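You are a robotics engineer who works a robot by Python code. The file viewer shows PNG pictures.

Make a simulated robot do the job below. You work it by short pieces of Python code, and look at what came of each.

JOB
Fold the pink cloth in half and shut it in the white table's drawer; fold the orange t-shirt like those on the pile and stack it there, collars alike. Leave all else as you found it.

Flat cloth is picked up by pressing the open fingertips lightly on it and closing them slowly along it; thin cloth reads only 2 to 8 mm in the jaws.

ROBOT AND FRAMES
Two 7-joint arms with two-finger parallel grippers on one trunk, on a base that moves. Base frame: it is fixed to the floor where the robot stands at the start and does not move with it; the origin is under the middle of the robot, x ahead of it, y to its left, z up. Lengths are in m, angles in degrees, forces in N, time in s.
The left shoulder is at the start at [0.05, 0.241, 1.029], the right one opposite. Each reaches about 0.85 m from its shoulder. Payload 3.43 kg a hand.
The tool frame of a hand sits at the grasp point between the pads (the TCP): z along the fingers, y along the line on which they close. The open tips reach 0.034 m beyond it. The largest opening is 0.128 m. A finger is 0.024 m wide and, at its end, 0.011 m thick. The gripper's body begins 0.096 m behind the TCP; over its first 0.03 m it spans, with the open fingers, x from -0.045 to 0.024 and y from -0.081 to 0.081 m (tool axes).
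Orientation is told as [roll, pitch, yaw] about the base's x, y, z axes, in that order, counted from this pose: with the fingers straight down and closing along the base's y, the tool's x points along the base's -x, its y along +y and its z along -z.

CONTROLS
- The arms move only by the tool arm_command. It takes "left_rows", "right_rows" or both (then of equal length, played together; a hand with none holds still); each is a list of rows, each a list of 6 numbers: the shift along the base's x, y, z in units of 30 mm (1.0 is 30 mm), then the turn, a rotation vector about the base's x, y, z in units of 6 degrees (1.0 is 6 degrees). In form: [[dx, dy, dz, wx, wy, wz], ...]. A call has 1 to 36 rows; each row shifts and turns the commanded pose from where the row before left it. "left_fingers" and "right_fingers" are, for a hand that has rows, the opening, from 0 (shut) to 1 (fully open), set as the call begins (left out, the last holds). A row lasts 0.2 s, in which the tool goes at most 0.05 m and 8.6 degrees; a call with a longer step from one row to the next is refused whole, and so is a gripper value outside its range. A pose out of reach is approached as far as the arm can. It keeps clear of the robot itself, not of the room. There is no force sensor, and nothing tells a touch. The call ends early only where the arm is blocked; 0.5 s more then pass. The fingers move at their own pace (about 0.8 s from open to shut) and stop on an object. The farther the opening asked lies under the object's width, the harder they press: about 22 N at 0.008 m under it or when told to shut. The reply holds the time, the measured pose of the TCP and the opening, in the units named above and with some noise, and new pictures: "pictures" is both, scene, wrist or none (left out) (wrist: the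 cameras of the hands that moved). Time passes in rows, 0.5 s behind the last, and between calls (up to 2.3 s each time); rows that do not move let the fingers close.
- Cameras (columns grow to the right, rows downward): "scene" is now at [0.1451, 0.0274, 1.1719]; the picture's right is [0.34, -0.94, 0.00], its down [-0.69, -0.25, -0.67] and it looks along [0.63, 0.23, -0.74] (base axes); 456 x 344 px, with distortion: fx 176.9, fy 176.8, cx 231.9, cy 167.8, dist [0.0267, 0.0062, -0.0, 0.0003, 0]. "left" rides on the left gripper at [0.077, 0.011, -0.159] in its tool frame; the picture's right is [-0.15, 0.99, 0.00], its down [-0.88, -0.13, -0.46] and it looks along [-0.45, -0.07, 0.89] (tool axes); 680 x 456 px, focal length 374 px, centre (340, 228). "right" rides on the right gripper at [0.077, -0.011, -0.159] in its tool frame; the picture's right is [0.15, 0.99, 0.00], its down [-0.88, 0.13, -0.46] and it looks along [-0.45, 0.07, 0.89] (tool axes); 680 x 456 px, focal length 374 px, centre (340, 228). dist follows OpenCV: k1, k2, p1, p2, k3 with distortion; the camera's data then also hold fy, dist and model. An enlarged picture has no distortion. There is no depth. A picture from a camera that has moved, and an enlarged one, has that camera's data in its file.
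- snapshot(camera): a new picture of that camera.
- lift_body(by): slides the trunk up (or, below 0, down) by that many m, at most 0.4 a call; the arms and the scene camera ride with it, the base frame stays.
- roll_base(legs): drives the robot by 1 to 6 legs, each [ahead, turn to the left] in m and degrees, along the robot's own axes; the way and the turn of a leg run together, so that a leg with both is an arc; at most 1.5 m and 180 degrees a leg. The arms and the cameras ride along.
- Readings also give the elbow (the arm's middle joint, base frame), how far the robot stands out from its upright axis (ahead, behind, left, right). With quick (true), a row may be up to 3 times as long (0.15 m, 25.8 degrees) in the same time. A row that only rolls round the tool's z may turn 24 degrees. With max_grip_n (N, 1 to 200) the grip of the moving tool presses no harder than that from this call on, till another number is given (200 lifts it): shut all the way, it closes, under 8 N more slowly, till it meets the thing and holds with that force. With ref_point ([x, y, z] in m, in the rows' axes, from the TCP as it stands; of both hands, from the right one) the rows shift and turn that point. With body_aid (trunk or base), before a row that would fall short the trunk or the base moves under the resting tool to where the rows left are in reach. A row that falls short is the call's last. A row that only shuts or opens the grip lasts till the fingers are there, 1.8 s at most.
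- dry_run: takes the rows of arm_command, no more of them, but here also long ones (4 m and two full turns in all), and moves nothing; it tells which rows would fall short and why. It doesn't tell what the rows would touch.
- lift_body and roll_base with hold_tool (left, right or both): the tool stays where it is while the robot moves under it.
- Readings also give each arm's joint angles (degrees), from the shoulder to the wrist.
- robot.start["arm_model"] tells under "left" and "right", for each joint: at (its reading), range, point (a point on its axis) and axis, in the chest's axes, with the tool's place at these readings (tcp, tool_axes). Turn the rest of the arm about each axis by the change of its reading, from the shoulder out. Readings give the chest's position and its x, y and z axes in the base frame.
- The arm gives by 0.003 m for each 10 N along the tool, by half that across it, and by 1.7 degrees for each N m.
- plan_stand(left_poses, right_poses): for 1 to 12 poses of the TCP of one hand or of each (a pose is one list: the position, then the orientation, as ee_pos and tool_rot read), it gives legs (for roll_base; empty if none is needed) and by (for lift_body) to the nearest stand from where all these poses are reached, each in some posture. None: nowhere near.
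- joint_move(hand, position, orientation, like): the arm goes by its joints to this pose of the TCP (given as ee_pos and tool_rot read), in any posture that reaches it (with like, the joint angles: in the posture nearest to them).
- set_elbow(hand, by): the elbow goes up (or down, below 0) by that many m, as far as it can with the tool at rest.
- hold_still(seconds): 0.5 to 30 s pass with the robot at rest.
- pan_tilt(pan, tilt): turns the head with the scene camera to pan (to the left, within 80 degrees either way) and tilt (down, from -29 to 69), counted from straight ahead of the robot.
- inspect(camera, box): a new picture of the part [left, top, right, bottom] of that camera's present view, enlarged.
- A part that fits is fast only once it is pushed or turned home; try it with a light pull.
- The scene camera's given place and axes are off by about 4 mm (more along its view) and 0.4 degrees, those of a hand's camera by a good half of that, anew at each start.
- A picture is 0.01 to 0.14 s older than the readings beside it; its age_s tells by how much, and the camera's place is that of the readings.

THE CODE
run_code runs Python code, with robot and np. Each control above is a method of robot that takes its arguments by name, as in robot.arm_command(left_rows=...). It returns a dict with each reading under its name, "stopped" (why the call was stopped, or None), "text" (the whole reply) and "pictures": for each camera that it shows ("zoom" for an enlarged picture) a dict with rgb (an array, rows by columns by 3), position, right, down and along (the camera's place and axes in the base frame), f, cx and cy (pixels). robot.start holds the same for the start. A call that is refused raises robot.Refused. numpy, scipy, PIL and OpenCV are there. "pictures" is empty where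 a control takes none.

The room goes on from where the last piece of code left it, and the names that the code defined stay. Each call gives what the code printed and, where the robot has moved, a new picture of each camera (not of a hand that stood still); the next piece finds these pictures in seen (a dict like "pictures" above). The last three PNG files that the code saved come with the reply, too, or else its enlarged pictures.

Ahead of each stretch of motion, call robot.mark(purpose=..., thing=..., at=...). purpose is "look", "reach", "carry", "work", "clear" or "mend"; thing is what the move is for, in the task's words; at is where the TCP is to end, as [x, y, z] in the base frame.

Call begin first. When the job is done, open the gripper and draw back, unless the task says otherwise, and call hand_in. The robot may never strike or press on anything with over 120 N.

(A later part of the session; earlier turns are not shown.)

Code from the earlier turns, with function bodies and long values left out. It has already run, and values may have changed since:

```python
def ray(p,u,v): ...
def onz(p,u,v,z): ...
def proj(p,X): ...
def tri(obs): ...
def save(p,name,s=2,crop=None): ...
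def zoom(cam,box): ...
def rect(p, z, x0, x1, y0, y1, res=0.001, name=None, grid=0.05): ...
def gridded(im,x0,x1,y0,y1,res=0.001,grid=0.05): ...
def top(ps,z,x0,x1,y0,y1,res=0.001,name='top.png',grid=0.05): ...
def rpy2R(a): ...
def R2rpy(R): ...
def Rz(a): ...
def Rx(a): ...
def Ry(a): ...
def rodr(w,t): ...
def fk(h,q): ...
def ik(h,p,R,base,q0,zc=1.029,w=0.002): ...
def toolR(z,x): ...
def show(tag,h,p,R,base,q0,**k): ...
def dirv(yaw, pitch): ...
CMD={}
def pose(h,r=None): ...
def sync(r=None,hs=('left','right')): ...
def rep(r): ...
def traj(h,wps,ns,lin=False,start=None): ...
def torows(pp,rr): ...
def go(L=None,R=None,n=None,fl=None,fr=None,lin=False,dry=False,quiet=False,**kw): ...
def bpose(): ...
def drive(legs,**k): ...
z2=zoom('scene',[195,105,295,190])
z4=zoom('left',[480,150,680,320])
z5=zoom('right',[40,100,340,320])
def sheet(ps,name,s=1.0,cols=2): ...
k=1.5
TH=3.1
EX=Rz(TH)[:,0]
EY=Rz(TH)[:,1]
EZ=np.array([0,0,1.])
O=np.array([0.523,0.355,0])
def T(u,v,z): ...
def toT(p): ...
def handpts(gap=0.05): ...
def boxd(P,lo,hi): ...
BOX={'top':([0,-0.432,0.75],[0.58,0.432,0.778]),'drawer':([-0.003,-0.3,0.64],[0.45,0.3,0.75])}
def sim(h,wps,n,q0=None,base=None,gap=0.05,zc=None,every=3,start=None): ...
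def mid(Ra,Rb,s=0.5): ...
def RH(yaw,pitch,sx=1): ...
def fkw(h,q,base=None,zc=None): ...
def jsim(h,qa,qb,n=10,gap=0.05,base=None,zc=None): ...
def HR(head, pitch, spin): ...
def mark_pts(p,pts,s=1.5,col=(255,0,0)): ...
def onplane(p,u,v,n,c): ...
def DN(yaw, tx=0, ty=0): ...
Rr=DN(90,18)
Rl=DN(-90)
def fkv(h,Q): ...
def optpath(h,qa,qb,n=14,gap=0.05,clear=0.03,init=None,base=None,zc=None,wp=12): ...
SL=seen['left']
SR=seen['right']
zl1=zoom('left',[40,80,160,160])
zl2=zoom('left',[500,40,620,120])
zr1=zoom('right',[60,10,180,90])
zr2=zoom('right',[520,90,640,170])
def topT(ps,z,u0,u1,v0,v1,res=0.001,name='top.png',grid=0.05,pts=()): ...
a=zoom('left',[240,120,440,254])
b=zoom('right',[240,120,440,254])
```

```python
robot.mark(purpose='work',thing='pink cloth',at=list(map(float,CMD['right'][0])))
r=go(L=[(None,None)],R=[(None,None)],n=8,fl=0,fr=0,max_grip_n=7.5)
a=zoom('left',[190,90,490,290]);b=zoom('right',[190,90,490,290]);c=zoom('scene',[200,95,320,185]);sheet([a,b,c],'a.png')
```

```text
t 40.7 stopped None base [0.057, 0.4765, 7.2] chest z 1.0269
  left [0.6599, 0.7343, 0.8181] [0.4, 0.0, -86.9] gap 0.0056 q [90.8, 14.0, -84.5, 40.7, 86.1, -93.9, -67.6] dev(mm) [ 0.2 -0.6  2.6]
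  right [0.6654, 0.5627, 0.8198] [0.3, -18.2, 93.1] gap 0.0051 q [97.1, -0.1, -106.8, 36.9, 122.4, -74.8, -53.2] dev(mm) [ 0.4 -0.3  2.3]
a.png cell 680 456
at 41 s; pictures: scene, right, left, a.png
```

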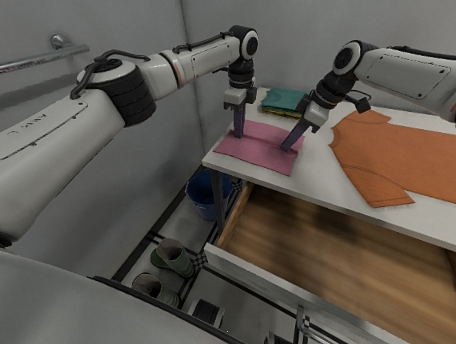

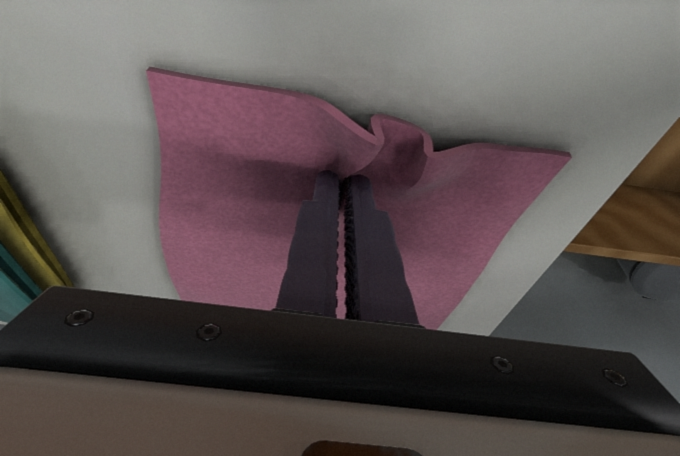

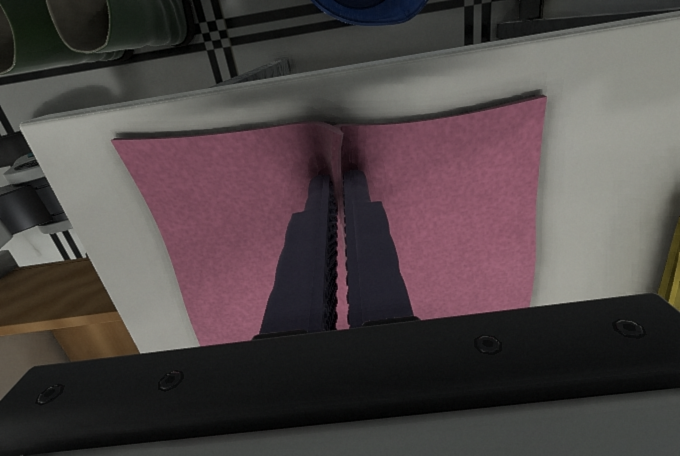

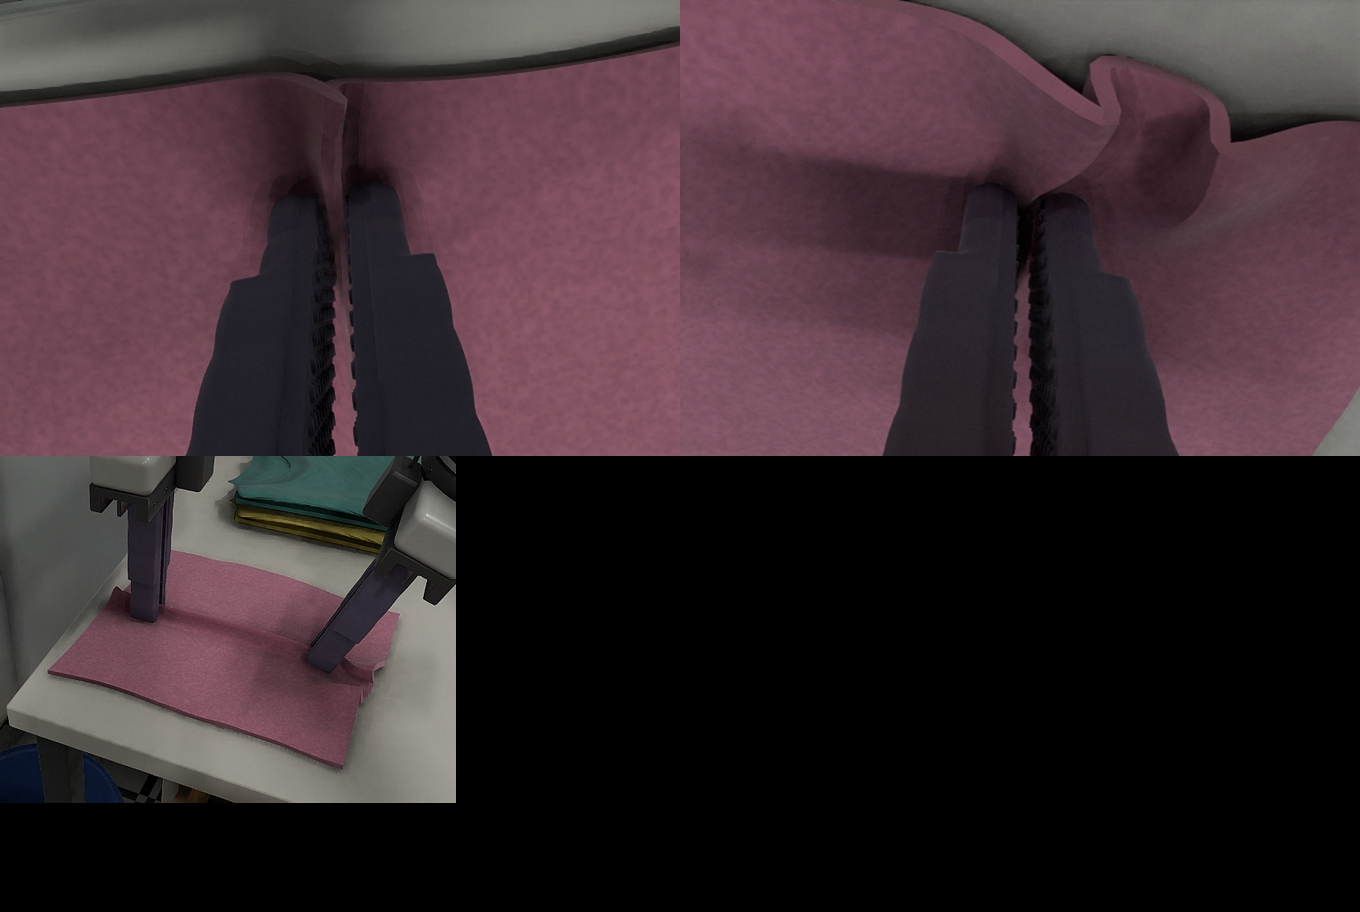

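```python
pl,pr=CMD['left'][0].copy(),CMD['right'][0].copy()
def both(ds,n,Rs=None,**k):
    L=[(pl+d[0]*EX+d[1]*EY+d[2]*EZ,None) for d in ds]; R=[(pr+d[0]*EX+d[1]*EY+d[2]*EZ,None) for d in ds]
    return go(L=L,R=R,n=n,**k)
ds=[(0,0,0.02),(-0.02,-0.01,0.09),(-0.06,-0.04,0.145)]
both(ds,[3,5,6],dry=True)
robot.mark(purpose='work',thing='pink cloth',at=list(map(float,pr-0.06*EX-0.04*EY+0.145*EZ)))
r=both(ds,[3,5,6],max_grip_n=15,fl=0,fr=0)
c=zoom('scene',[180,70,340,200]);save(c,'a.png',2)
```

```text
left rows 14 max step 0.017 m 0.0 deg
right rows 14 max step 0.017 m 0.0 deg
every row is in reach
t 44.6 stopped None base [0.057, 0.4765, 7.2] chest z 1.0277
  left [0.6019, 0.6912, 0.9605] [-0.2, 0.1, -86.9] gap 0.0052 q [103.9, 17.5, -81.4, 56.6, 94.3, -108.1, -53.4] dev(mm) [-0.  -0.6 -0. ]
  right [0.6071, 0.519, 0.9635] [0.3, -18.2, 93.0] gap 0.0047 q [115.4, 14.5, -104.8, 62.0, 127.5, -81.1, -40.9] dev(mm) [-0.1 -0.8  1. ]
at 45 s; pictures: scene, right, left, a.png
```

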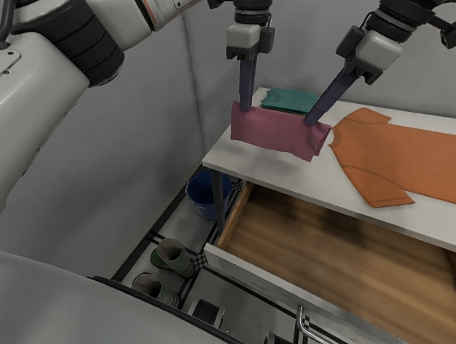

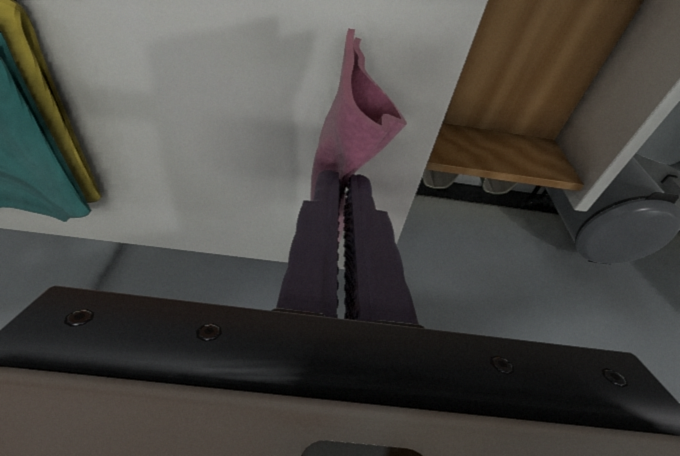

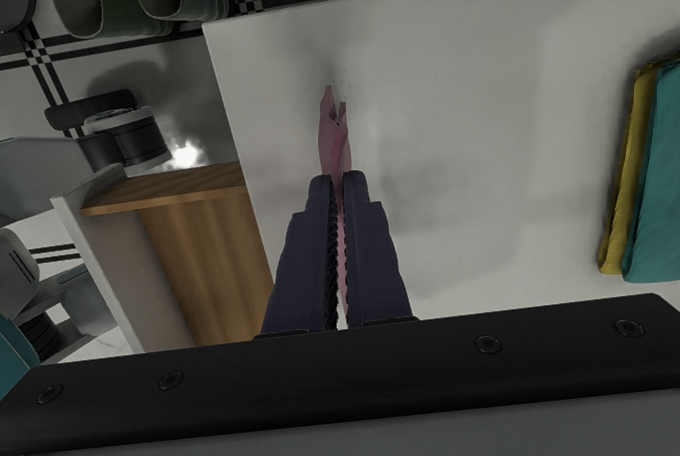

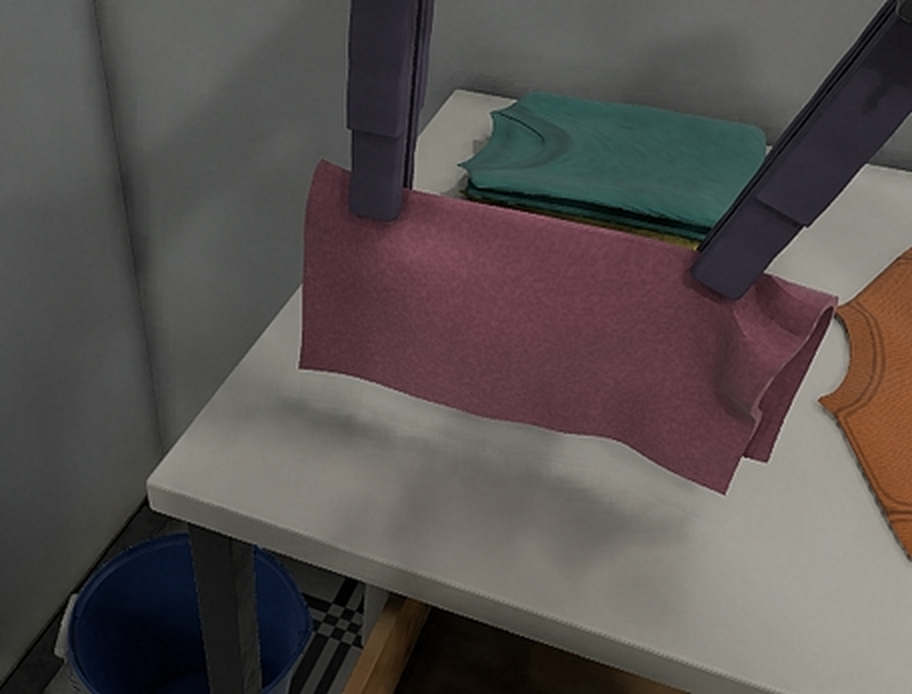

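```python
def bothT(ws,n,vs=(0.372,0.2),**k):
    # ws: (u, dv, tip z)
    L=[(T(u+0.002,vs[0]+dv,z+0.034),None) for u,dv,z in ws]; R=[(T(u-0.002,vs[1]+dv,z+0.036),None) for u,dv,z in ws]
    return go(L=L,R=R,n=n,**k)
ws=[(0.0,-0.17,0.915),(-0.04,-0.24,0.86),(-0.038,-0.245,0.768),(-0.062,-0.245,0.743),(-0.11,-0.245,0.697),(-0.148,-0.245,0.662)]
ns=[7,6,7,4,6,6]
bothT(ws,ns,dry=True)
BOX['drawer']=([-0.222,-0.3,0.628],[-0.203,0.3,0.746]); BOX['floor']=([-0.222,-0.3,0.628],[0.3,0.3,0.647])
sim('left',[(T(u+0.002,0.372+dv,z+0.034),None) for u,dv,z in ws],ns,gap=0.006,every=4)
sim('right',[(T(u-0.002,0.2+dv,z+0.036),None) for u,dv,z in ws],ns,gap=0.006,every=4)
```

```text
left rows 36 max step 0.028 m 0.0 deg
right rows 36 max step 0.028 m 0.0 deg
every row is in reach
4 [0.545 0.607 0.956] [ 103.   16.  -79.   75.   99. -107.  -33.] err 0.000 0.0 elb [0.36 0.83 1.1 ] {'top': 0.144, 'drawer': 0.285, 'handle': 0.366, 'floor': 0.275}
8 [0.506 0.541 0.944] [ 103.   11.  -79.   81.  101. -105.  -21.] err 0.000 0.0 elb [0.37 0.8  1.1 ] {'top': 0.132, 'drawer': 0.245, 'handle': 0.306, 'floor': 0.263}
12 [0.479 0.489 0.905] [ 100.    5.  -81.   84.   99. -100.  -13.] err 0.000 0.0 elb [0.38 0.77 1.08] {'top': 0.096, 'drawer': 0.197, 'handle': 0.246, 'floor': 0.224}
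16 [0.479 0.482 0.853] [ 95.   4. -85.  86.  95. -96. -12.] err 0.000 0.0 elb [0.38 0.76 1.06] {'top': 0.047, 'drawer': 0.169, 'handle': 0.211, 'floor': 0.172}
20 [0.48  0.48  0.802] [ 91.   4. -89.  87.  90. -91. -12.] err 0.000 0.0 elb [0.38 0.76 1.03] {'top': 0.022, 'drawer': 0.155, 'handle': 0.187, 'floor': 0.121}
24 [0.456 0.479 0.777] [ 88.   5. -91.  92.  88. -89.  -7.] err 0.000 0.0 elb [0.38 0.77 1.02] {'top': 0.043, 'drawer': 0.128, 'handle': 0.157, 'floor': 0.096}
28 [0.424 0.477 0.746] [ 85.   6. -94.  99.  85. -87.  -1.] err 0.000 0.0 elb [0.38 0.77 1.  ] {'top': 0.065, 'drawer': 0.091, 'handle': 0.12, 'floor': 0.065}
32 [0.395 0.475 0.718] [ 83.   6. -97. 103.  81. -85.   4.] err 0.000 0.0 elb [0.38 0.77 0.99] {'top': 0.054, 'drawer': 0.056, 'handle': 0.09, 'floor': 0.037}
36 [0.37  0.474 0.696] [ 80.   6. -99. 107.  78. -83.   8.] err 0.000 0.0 elb [0.38 0.77 0.97] {'top': 0.066, 'drawer': 0.031, 'handle': 0.067, 'floor': 0.015}
4 [0.55  0.435 0.958] [ 121.   34. -106.   90.  126.  -78.  -35.] err 0.000 0.0 elb [0.39 0.11 1.16] {'top': 0.144, 'drawer': 0.282, 'handle': 0.326, 'floor': 0.275}
8 [0.511 0.369 0.946] [ 124.   49. -108.  104.  124.  -78.  -34.] err 0.000 0.0 elb [0.35 0.05 1.15] {'top': 0.132, 'drawer': 0.242, 'handle': 0.288, 'floor': 0.263}
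12 [0.485 0.317 0.907] [ 124.   61. -111.  114.  119.  -77.  -37.] err 0.000 0.0 elb [0.31 0.   1.12] {'top': 0.097, 'drawer': 0.194, 'handle': 0.239, 'floor': 0.224}
16 [0.484 0.31  0.855] [ 119.   63. -115.  116.  113.  -71.  -38.] err 0.000 0.0 elb [ 0.31 -0.    1.1 ] {'top': 0.049, 'drawer': 0.165, 'handle': 0.204, 'floor': 0.172}
20 [0.485 0.308 0.804] [ 114.   63. -118.  117.  108.  -65.  -39.] err 0.000 0.0 elb [ 0.32 -0.    1.08] {'top': 0.026, 'drawer': 0.151, 'handle': 0.18, 'floor': 0.121}
24 [0.462 0.307 0.779] [ 112.   66. -120.  122.  103.  -62.  -36.] err 0.000 0.0 elb [ 0.31 -0.01  1.07] {'top': 0.047, 'drawer': 0.124, 'handle': 0.149, 'floor': 0.096}
28 [0.429 0.305 0.748] [ 109.   69. -124.  128.   95.  -58.  -32.] err 0.000 0.0 elb [ 0.3  -0.02  1.06] {'top': 0.056, 'drawer': 0.086, 'handle': 0.11, 'floor': 0.065}
32 [0.4   0.303 0.72 ] [ 106.   71. -127.  133.   87.  -54.  -27.] err 0.000 0.0 elb [ 0.29 -0.03  1.05] {'top': 0.052, 'drawer': 0.052, 'handle': 0.078, 'floor': 0.037}
36 [0.376 0.302 0.698] [ 103.   72. -130.  136.   80.  -52.  -23.] err 0.000 0.0 elb [ 0.28 -0.03  1.04] {'top': 0.069, 'drawer': 0.026, 'handle': 0.051, 'floor': 0.015}
at 46 s; pictures: scene
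```

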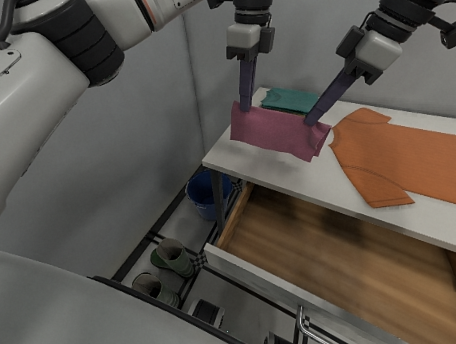

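```python
robot.mark(purpose='carry',thing='pink cloth',at=list(map(float,T(-0.15,-0.045,0.698))))
r=bothT(ws,ns)
c=zoom('scene',[220,170,420,320]);save(c,'a.png',2)
```

```text
t 53.1 stopped None base [0.057, 0.4765, 7.2] chest z 1.0283
  left [0.3697, 0.4736, 0.6959] [0.1, 0.1, -87.0] gap 0.0051 q [82.3, 5.4, -101.1, 106.3, 79.1, -81.1, 8.3] dev(mm) [-0.6 -0.3 -0.1]
  right [0.3754, 0.3017, 0.6988] [0.2, -18.2, 93.1] gap 0.0047 q [96.1, 73.1, -122.3, 135.5, 79.9, -53.8, -24.8] dev(mm) [-0.3 -0.3  0.8]
at 53 s; pictures: scene, right, left, a.png
```

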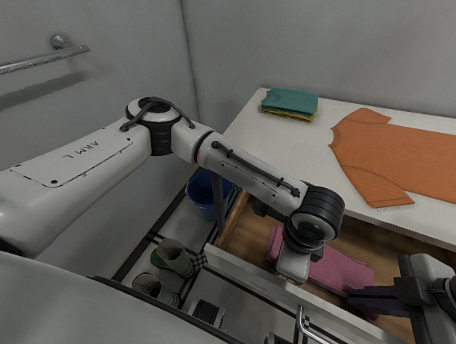

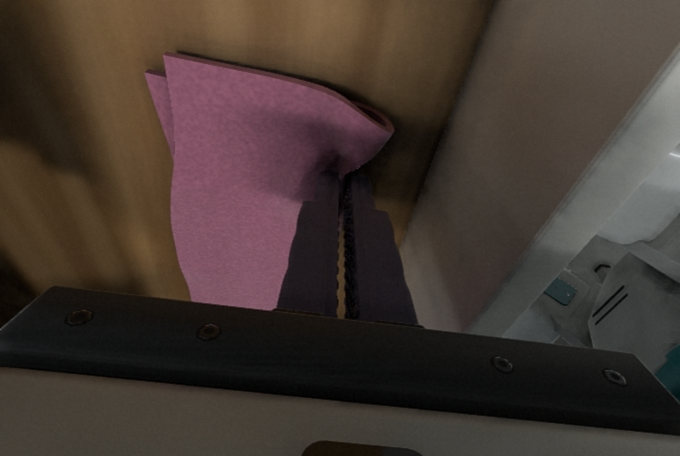

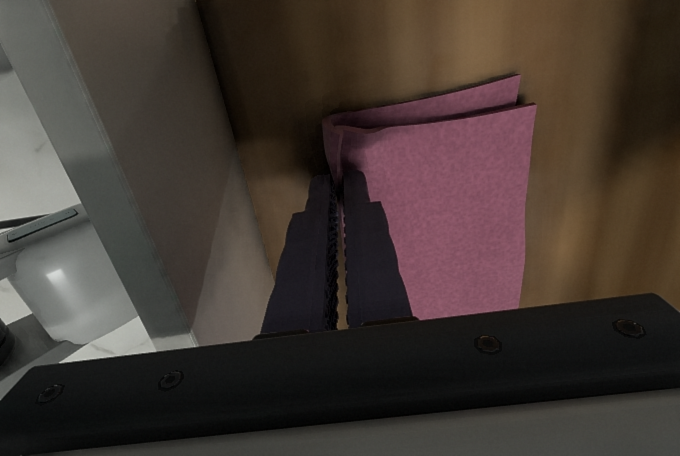

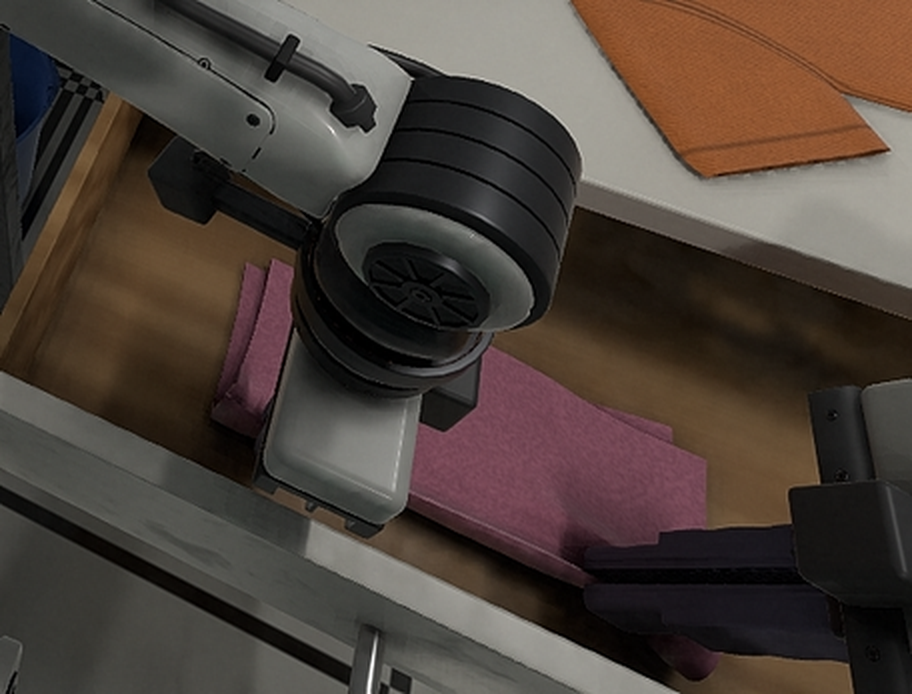

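```python
robot.mark(purpose='clear',thing='pink cloth',at=list(map(float,T(-0.17,-0.12,0.82))))
r=go(L=[(None,None)],R=[(None,None)],n=1,fl=0.016,fr=0.016,max_grip_n=200,quiet=True)
Rpush=DN(90,40,22)
WL=[(T(-0.158,0.127,0.703),None),(T(-0.16,0.127,0.73),None),(T(-0.15,0.17,0.83),None),(T(-0.12,0.33,0.90),None)]
WR=[(T(-0.162,-0.045,0.705),None),(T(-0.164,-0.048,0.732),None),(T(-0.165,-0.09,0.80),mid(Rr,Rpush,0.2)),(T(-0.2,-0.16,0.815),mid(Rr,Rpush,0.7))]
ns=[3,3,5,6]
go(L=WL,R=WR,n=ns,dry=True)
sim('right',WR+[(T(-0.262,-0.18,0.79),Rpush),(T(-0.258,-0.18,0.735),Rpush)],ns+[4,4],gap=0.016,every=2)
r=go(L=WL,R=WR,n=ns)
c=zoom('scene',[220,170,420,320]);save(c,'a.png',2)
i=topT([seen['scene'],c],0.655,-0.25,0.05,-0.2,0.3,0.0006,'b.png')
```

```text
left rows 17 max step 0.037 m 0.0 deg
right rows 17 max step 0.019 m 2.6 deg
every row is in reach
2 [0.366 0.302 0.702] [  96.   75. -123.  138.   78.  -55.  -23.] err 0.000 0.0 elb [ 0.27 -0.04  1.03] {'top': 0.079, 'drawer': 0.013, 'handle': 0.038, 'floor': 0.018}
4 [0.363 0.301 0.711] [  98.   76. -122.  140.   79.  -56.  -23.] err 0.000 0.0 elb [ 0.27 -0.04  1.03] {'top': 0.084, 'drawer': 0.01, 'handle': 0.035, 'floor': 0.028}
6 [0.362 0.298 0.732] [ 101.   78. -120.  141.   83.  -59.  -24.] err 0.000 0.0 elb [ 0.26 -0.04  1.03] {'top': 0.091, 'drawer': 0.014, 'handle': 0.037, 'floor': 0.049}
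8 [0.362 0.287 0.762] [ 131.   81. -145.  142.   92.  -59.  -30.] err 0.003 0.9 elb [ 0.23 -0.05  1.05] {'top': 0.11, 'drawer': 0.017, 'handle': 0.046, 'floor': 0.078}
10 [0.363 0.267 0.792] [ 142.   94. -145.  142.   97.  -71.  -37.] err 0.004 1.5 elb [ 0.18 -0.06  1.01] {'top': 0.133, 'drawer': 0.023, 'handle': 0.068, 'floor': 0.108}
12 [0.362 0.245 0.804] [ 151.  111. -145.  142.   96.  -86.  -43.] err 0.004 1.5 elb [ 0.14 -0.05  0.93] {'top': 0.144, 'drawer': 0.029, 'handle': 0.081, 'floor': 0.12}
14 [0.354 0.219 0.811] [ 164.  137. -140.  142.   92. -110.  -50.] err 0.004 1.4 elb [0.12 0.02 0.82] {'top': 0.152, 'drawer': 0.03, 'handle': 0.092, 'floor': 0.126}
16 [0.34  0.194 0.814] [ 157.  144. -126.  142.   96. -112.  -58.] err 0.002 0.7 elb [0.08 0.04 0.8 ] {'top': 0.165, 'drawer': 0.03, 'handle': 0.103, 'floor': 0.129}
18 [0.318 0.176 0.813] [ 134.  145. -114.  142.  103.  -97.  -70.] err 0.001 0.4 elb [-0.01  0.03  0.85] {'top': 0.187, 'drawer': 0.029, 'handle': 0.108, 'floor': 0.128}
20 [0.279 0.163 0.799] [  74.  145. -101.  142.  129.  -52. -107.] err 0.000 0.0 elb [-0.07  0.02  1.09] {'top': 0.224, 'drawer': 0.025, 'handle': 0.104, 'floor': 0.12}
22 [0.271 0.161 0.78 ] [  66.  144. -106.  140.  136.  -44. -120.] err 0.000 0.0 elb [-0.06  0.02  1.12] {'top': 0.232, 'drawer': 0.012, 'handle': 0.092, 'floor': 0.105}
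24 [0.273 0.161 0.752] [  68.  139. -113.  138.  134.  -40. -122.] err 0.000 0.0 elb [-0.04  0.    1.11] {'top': 0.227, 'drawer': 0.008, 'handle': 0.077, 'floor': 0.077}
25 [0.275 0.161 0.735] [  69.  136. -116.  136.  133.  -37. -123.] err 0.000 0.0 elb [-0.03 -0.01  1.1 ] {'top': 0.221, 'drawer': 0.006, 'handle': 0.072, 'floor': 0.061}
t 58.0 stopped None base [0.057, 0.4765, 7.2] chest z 1.0269
  left [0.3847, 0.6783, 0.9] [0.1, -0.1, -87.0] gap 0.0161 q [99.4, 44.5, -78.3, 121.7, 105.6, -101.7, -14.7] dev(mm) [-0.6  0.3  0. ]
  right [0.3315, 0.1839, 0.8157] [-14.6, -33.7, 91.9] gap 0.0157 q [111.7, 131.5, -106.6, 142.1, 108.0, -76.3, -69.1] dev(mm) [-0.4 -0.5  0.7]
at 58 s; pictures: scene, right, left, a.png, b.png
```

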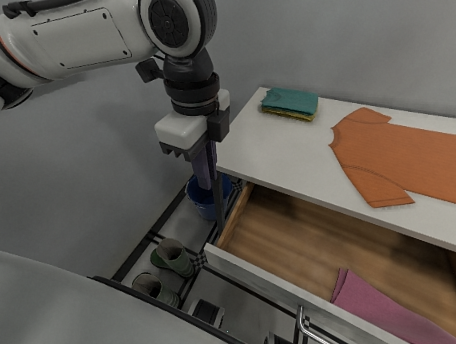

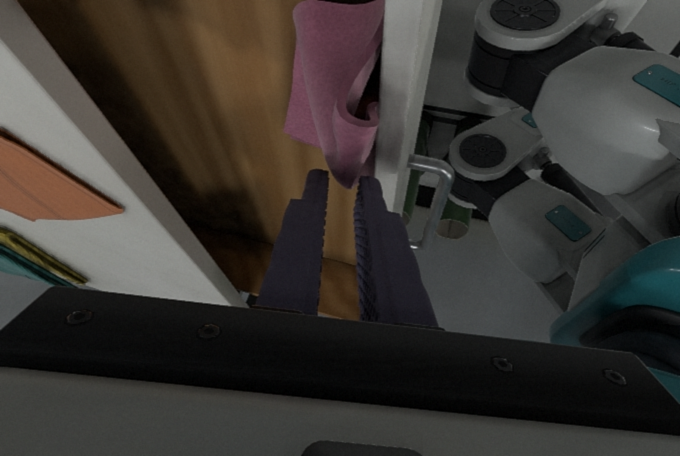

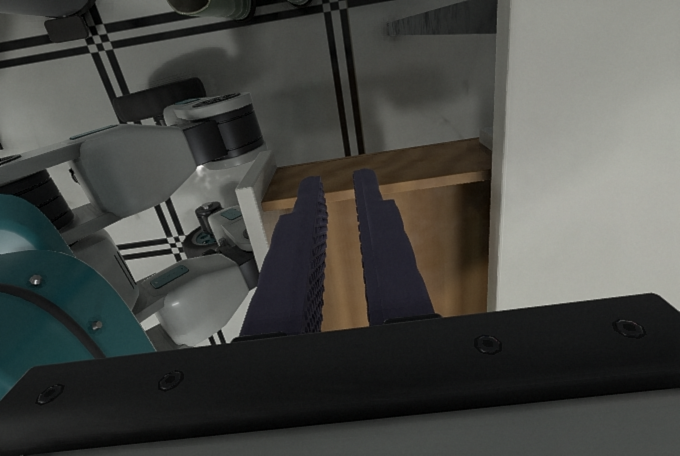

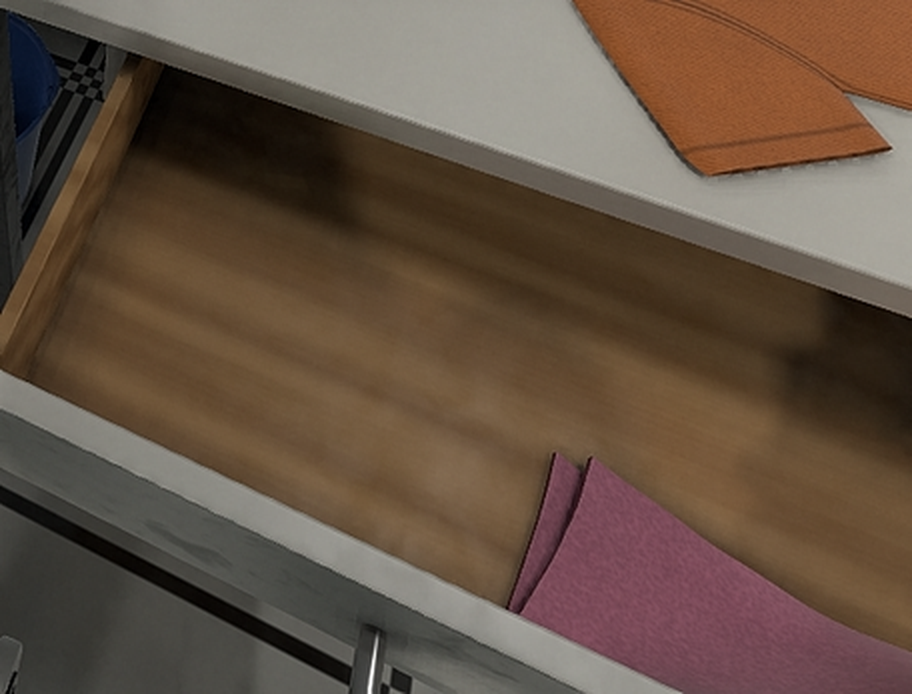

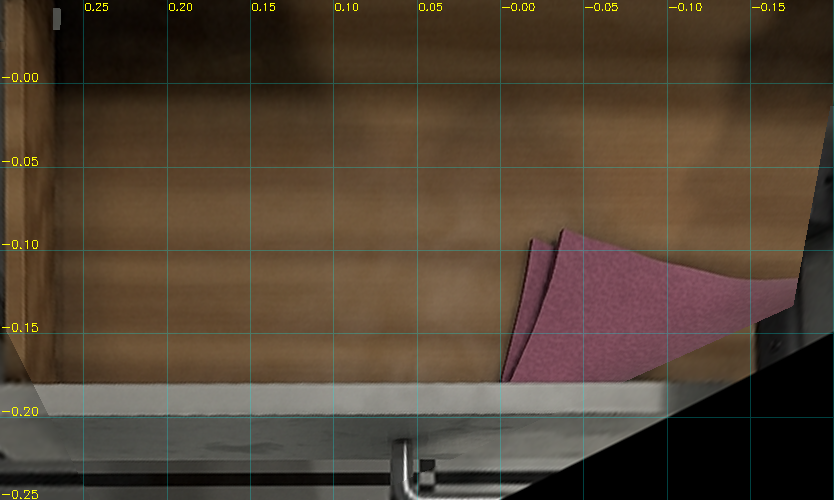

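```python
a=zoom('right',[230,0,450,220]); save(a,'a.png',1.6)
b=zoom('scene',[310,250,456,344]); save(b,'b.png',2)
```

```text
at 59 s; pictures: a.png, b.png
```

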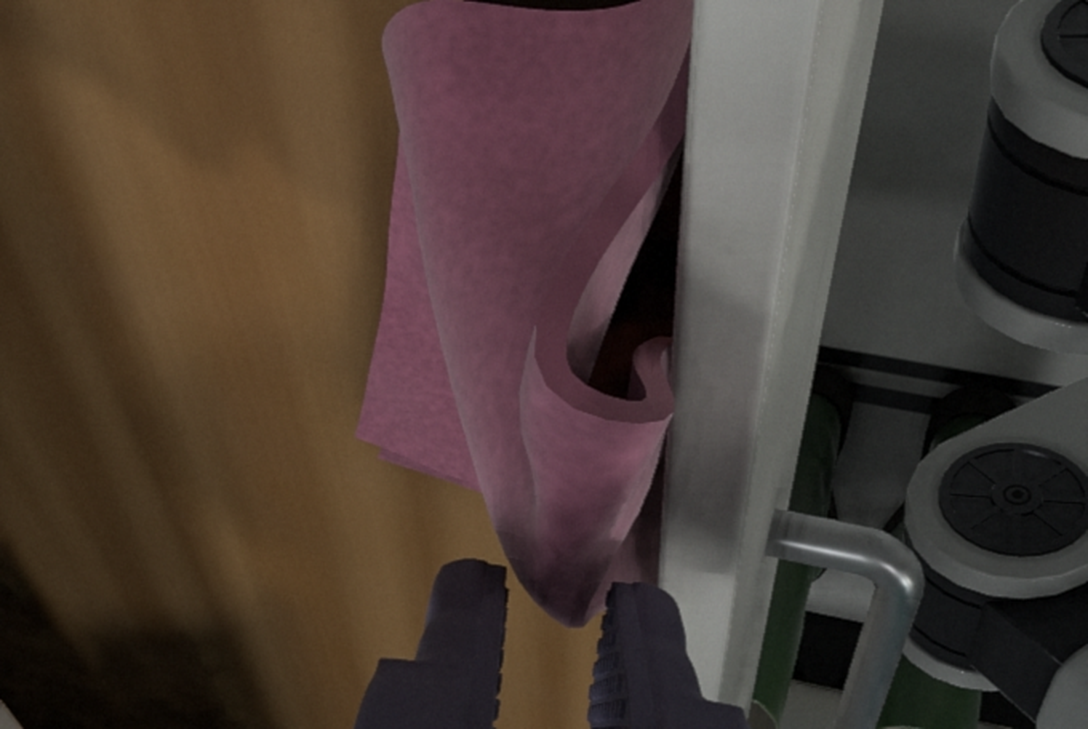

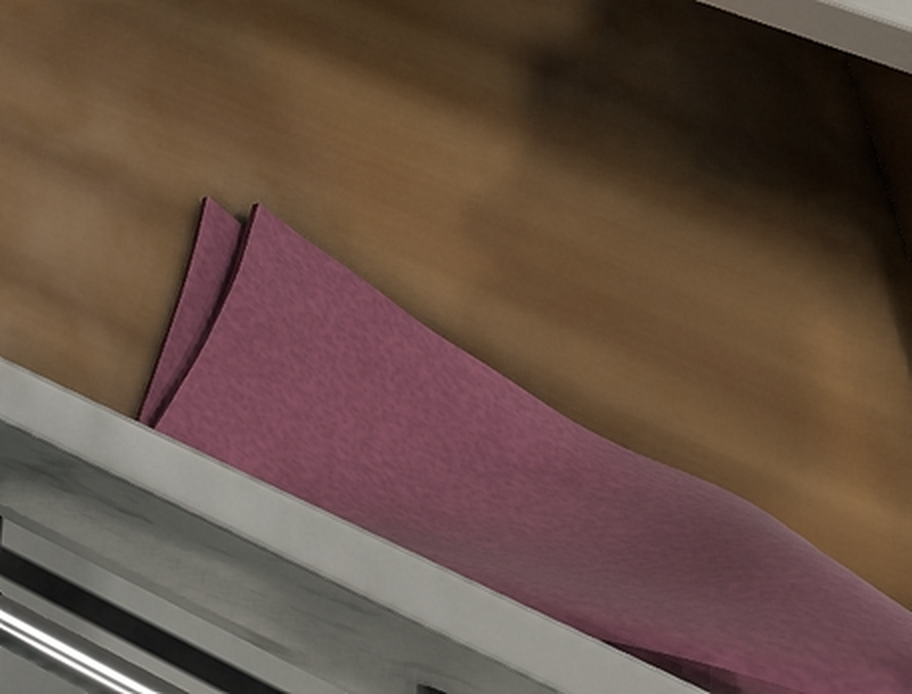

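```python
robot.mark(purpose='mend',thing='pink cloth',at=list(map(float,CMD['right'][0])))
r=go(R=[(None,None)],n=1,fr=0,max_grip_n=12)
r=rep(robot.pan_tilt(pan=-20,tilt=58))
a=zoom('right',[230,0,450,220]); save(a,'a.png',1.4)
b=zoom('scene',[190,130,400,290]); save(b,'b.png',2)
```

```text
t 59.8 stopped None base [0.057, 0.4765, 7.2] chest z 1.0269
  left [0.3846, 0.6779, 0.8998] [0.1, 0.1, -87.0] gap 0.0161 q [99.5, 44.2, -78.4, 121.7, 105.5, -101.8, -14.4] dev(mm) [-0.7 -0.1 -0.2]
  right [0.3314, 0.1842, 0.8154] [-14.7, -33.6, 91.9] gap 0.0045 q [111.6, 131.5, -106.7, 142.2, 107.8, -76.2, -69.0] dev(mm) [-0.5 -0.2  0.4]
t 61.3 stopped None base [0.057, 0.4765, 7.2] chest z 1.0269
  left [0.3846, 0.6779, 0.8998] [0.1, 0.1, -87.0] gap 0.0161 q [99.5, 44.2, -78.4, 121.7, 105.5, -101.8, -14.4] dev(mm) [-0.7 -0.1 -0.2]
  right [0.3315, 0.1843, 0.8152] [-14.7, -33.6, 91.9] gap 0.0043 q [111.6, 131.4, -106.7, 142.2, 107.8, -76.2, -69.0] dev(mm) [-0.4 -0.1  0.2]
at 61 s; pictures: scene, right, a.png, b.png
```

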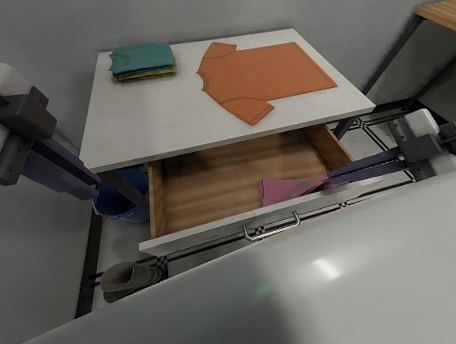

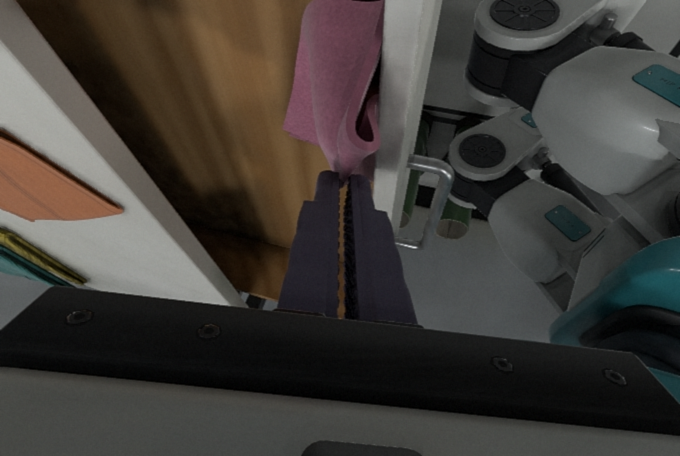

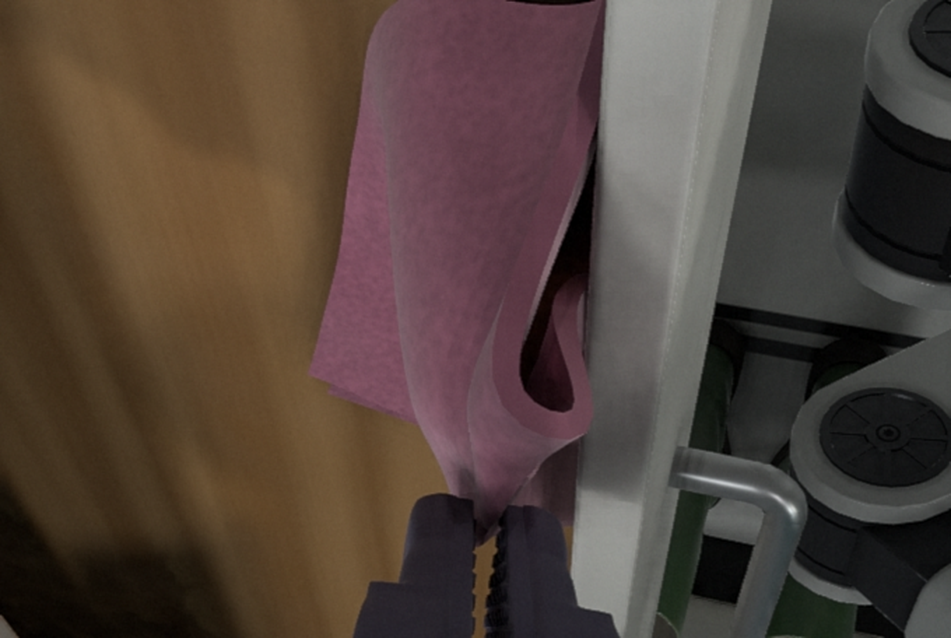

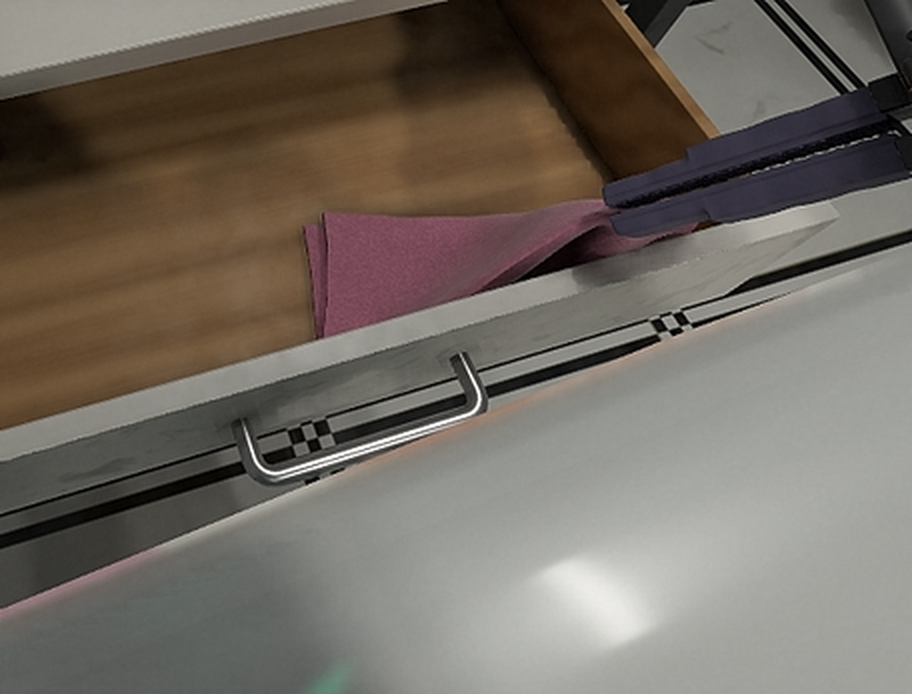

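```python
def tipT(u,v,z,R): return (T(u,v,z)-0.034*R[:,2],R)
print(toT(CMD['right'][0]+0.034*CMD['right'][1][:,2]))
Rm=DN(90,25)
W=[tipT(-0.125,-0.135,0.785,mid(CMD['right'][1],Rm,0.6)),tipT(-0.065,-0.125,0.765,Rm)]
go(R=W,n=[6,6],dry=True)
robot.mark(purpose='mend',thing='pink cloth',at=list(map(float,W[-1][0])))
r=go(R=W,n=[6,6])
b=zoom('scene',[220,110,380,230]); save(b,'b.png',2)
```

```text
[-0.191  -0.1421  0.7876]
right rows 12 max step 0.013 m 1.8 deg
every row is in reach
t 64.0 stopped None base [0.057, 0.4765, 7.2] chest z 1.0269
  left [0.3847, 0.6778, 0.8998] [0.1, 0.1, -87.0] gap 0.0161 q [99.5, 44.2, -78.4, 121.7, 105.5, -101.8, -14.4] dev(mm) [-0.6 -0.2 -0.2]
  right [0.4656, 0.2121, 0.7962] [0.2, -25.4, 92.8] gap 0.0042 q [106.3, 84.2, -110.6, 114.8, 111.5, -71.7, -59.8] dev(mm) [-0.  -0.2  0.4]
at 64 s; pictures: scene, right, b.png
```

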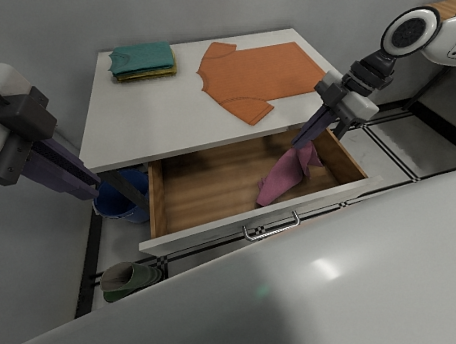

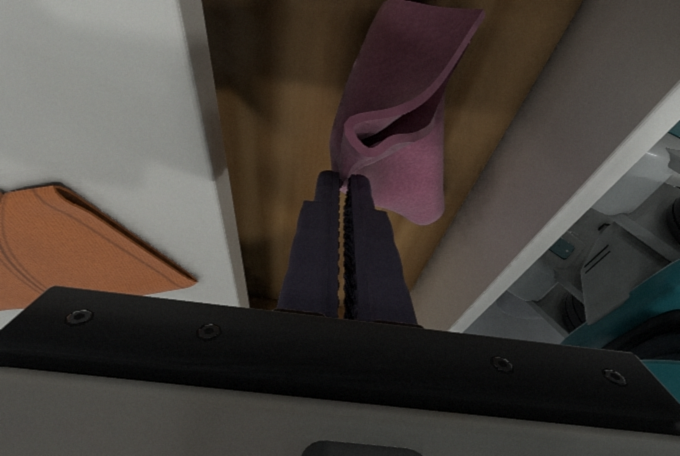

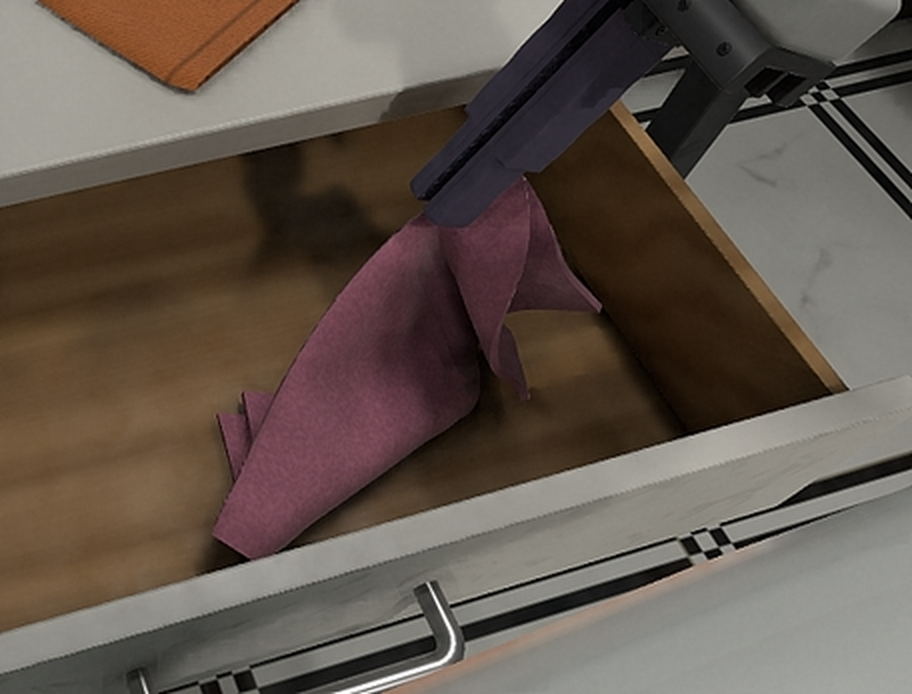

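```python
SR=seen['right']
for nm,o in dict(c1=[(b,528/2,400/2),(SR,486,10)],c2=[(b,601/2,310/2),(SR,388,0)],c1x=[(b,601/2,310/2),(SR,486,10)],loop=[(b,525/2,177/2),(SR,347,128)],lend=[(b,255/2,558/2),(SR,436,222)],lend2=[(b,215/2,538/2),(SR,380,208)]).items():
    X,e=tri(o);print(nm,toT(X),e)
print(toT(onz(b,217/2,415/2,0.651)),toT(onz(b,243/2,393/2,0.655)))
a=zoom('right',[280,0,520,240]); save(a,'a.png',1.5)
```

```text
c1 [-0.1386 -0.1862  0.6576] [0.0029, 0.0029]
c2 [-0.0954 -0.2112  0.703 ] [0.0218, 0.0218]
c1x [-0.1213 -0.209   0.7163] [0.0006, 0.0006]
loop [-0.0649 -0.1733  0.7701] [0.0022, 0.0022]
lend [-0.1777 -0.001   0.6689] [0.0056, 0.0056]
lend2 [-0.1387  0.0118  0.6409] [0.0206, 0.0206]
[-0.0951 -0.0182  0.651 ] [-0.0879 -0.0357  0.655 ]
at 65 s; pictures: a.png
```

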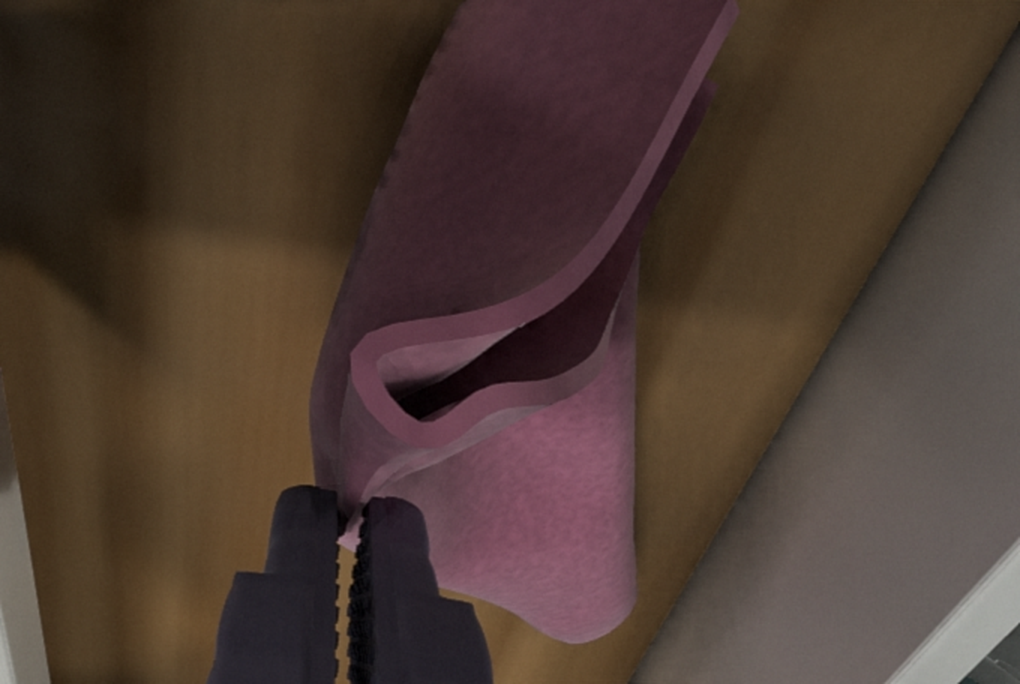

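```python
W=[(T(-0.13,0.17,0.87),None),tipT(-0.14,0.025,0.765,Rl)]
go(L=W,n=[6,7],dry=True)
robot.mark(purpose='mend',thing='pink cloth',at=list(map(float,W[-1][0])))
r=go(L=W,n=[6,7],fl=0.05)
a=zoom('left',[220,100,460,300]); save(a,'a.png',1.5)
c=zoom('right',[300,120,480,260]); save(c,'c.png',1.2)
```

```text
left rows 13 max step 0.029 m 0.0 deg
every row is in reach
t 67.9 stopped None base [0.057, 0.4765, 7.2] chest z 1.0277
  left [0.3813, 0.373, 0.7986] [0.0, 0.2, -87.0] gap 0.0501 q [93.0, -12.5, -91.2, 88.3, 93.0, -88.5, 6.6] dev(mm) [-0.6  0.6 -0.4]
  right [0.4654, 0.2122, 0.7967] [0.1, -25.4, 92.8] gap 0.0042 q [106.3, 84.3, -110.6, 115.0, 111.4, -71.5, -59.7] dev(mm) [-0.2 -0.1  0.9]
at 68 s; pictures: scene, left, a.png, c.png
```

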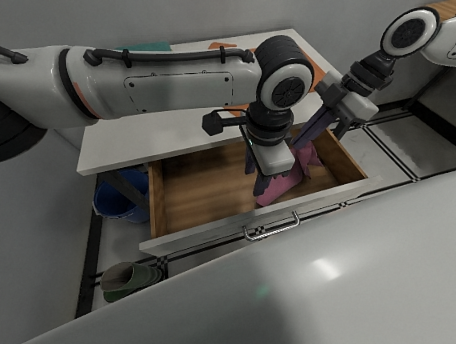

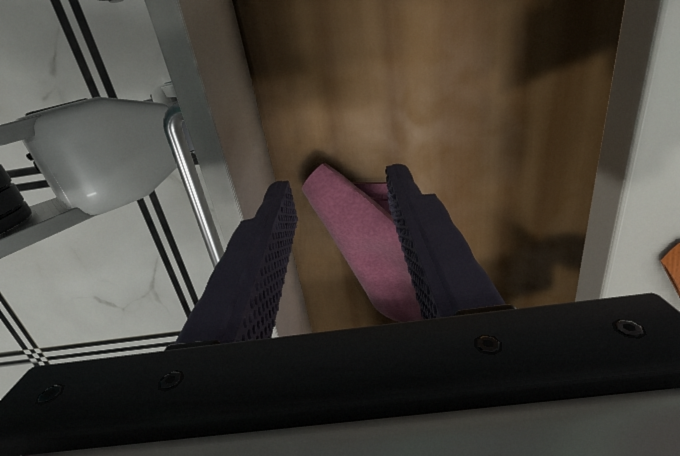

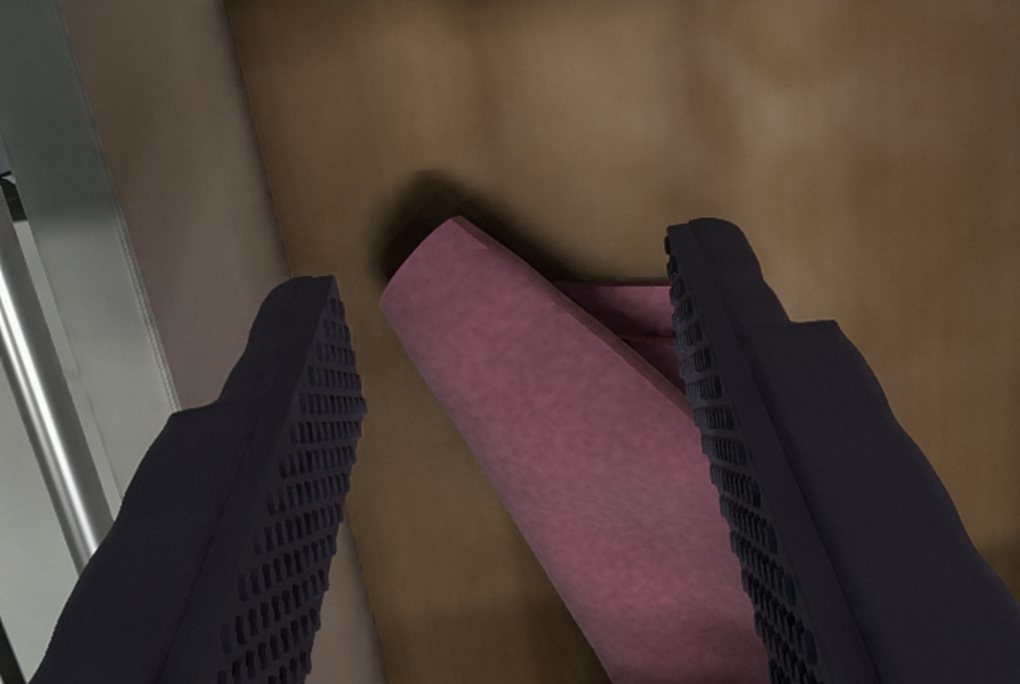

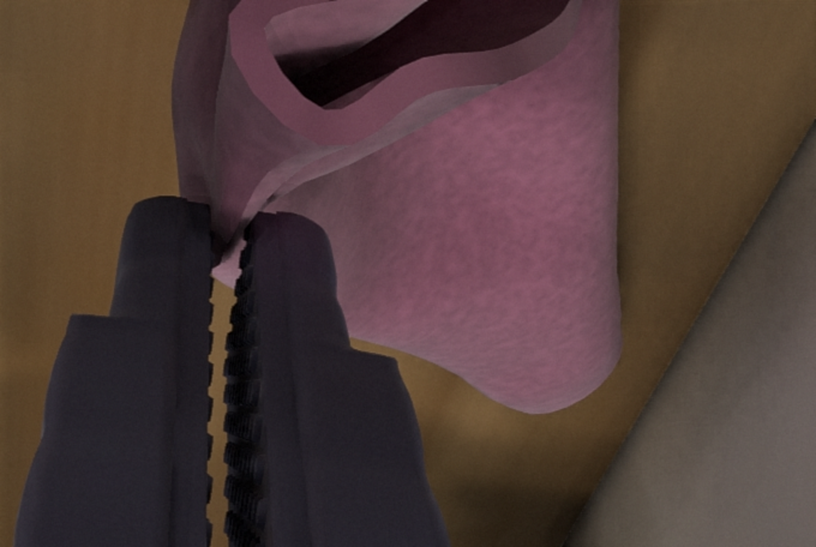

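```python
X,e=tri([(b,215/2,538/2),(a,455/1.5,218/1.5)]);print('fold end',toT(X),e); XE=X
X,e=tri([(b,255/2,558/2),(a,381/1.5,300/1.5)]);print('roll end',toT(X),e)
# fold edge: intersect scene silhouette rays with plane of left-cam edge
o1,d1=ray(a,455/1.5,218/1.5);_,d2=ray(a,692/1.5,412/1.5);n=np.cross(d1,d2);n/=np.linalg.norm(n)
for uv in ((232,503),(256,440),(290,370),(330,300),(380,245)):
    print(uv,toT(onplane(b,uv[0]/2,uv[1]/2,n,n@o1)))
o1,d1=ray(a,381/1.5,300/1.5);_,d2=ray(a,610/1.5,684/1.5);n=np.cross(d1,d2);n/=np.linalg.norm(n)
for uv in ((290,535),(350,487),(420,440),(470,410)):
    print('roll',uv,toT(onplane(b,uv[0]/2,uv[1]/2,n,n@o1)))
d=zoom('scene',[235,150,315,215]); save(d,'b.png',2)
```

```text
fold end [-0.1577  0.0048  0.6374] [0.0006, 0.0006]
roll end [-0.1784 -0.0079  0.6536] [0.0002, 0.0002]
(232, 503) [-0.1427 -0.0105  0.641 ]
(256, 440) [-0.1188 -0.0306  0.6595]
(290, 370) [-0.0892 -0.0602  0.6711]
(330, 300) [-0.0552 -0.0975  0.6757]
(380, 245) [-0.0143 -0.1532  0.6545]
roll (290, 535) [-0.1713 -0.0301  0.6519]
roll (350, 487) [-0.1567 -0.0691  0.6565]
roll (420, 440) [-0.1408 -0.1181  0.6537]
roll (470, 410) [-0.1295 -0.1561  0.648 ]
at 68 s; pictures: b.png
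```

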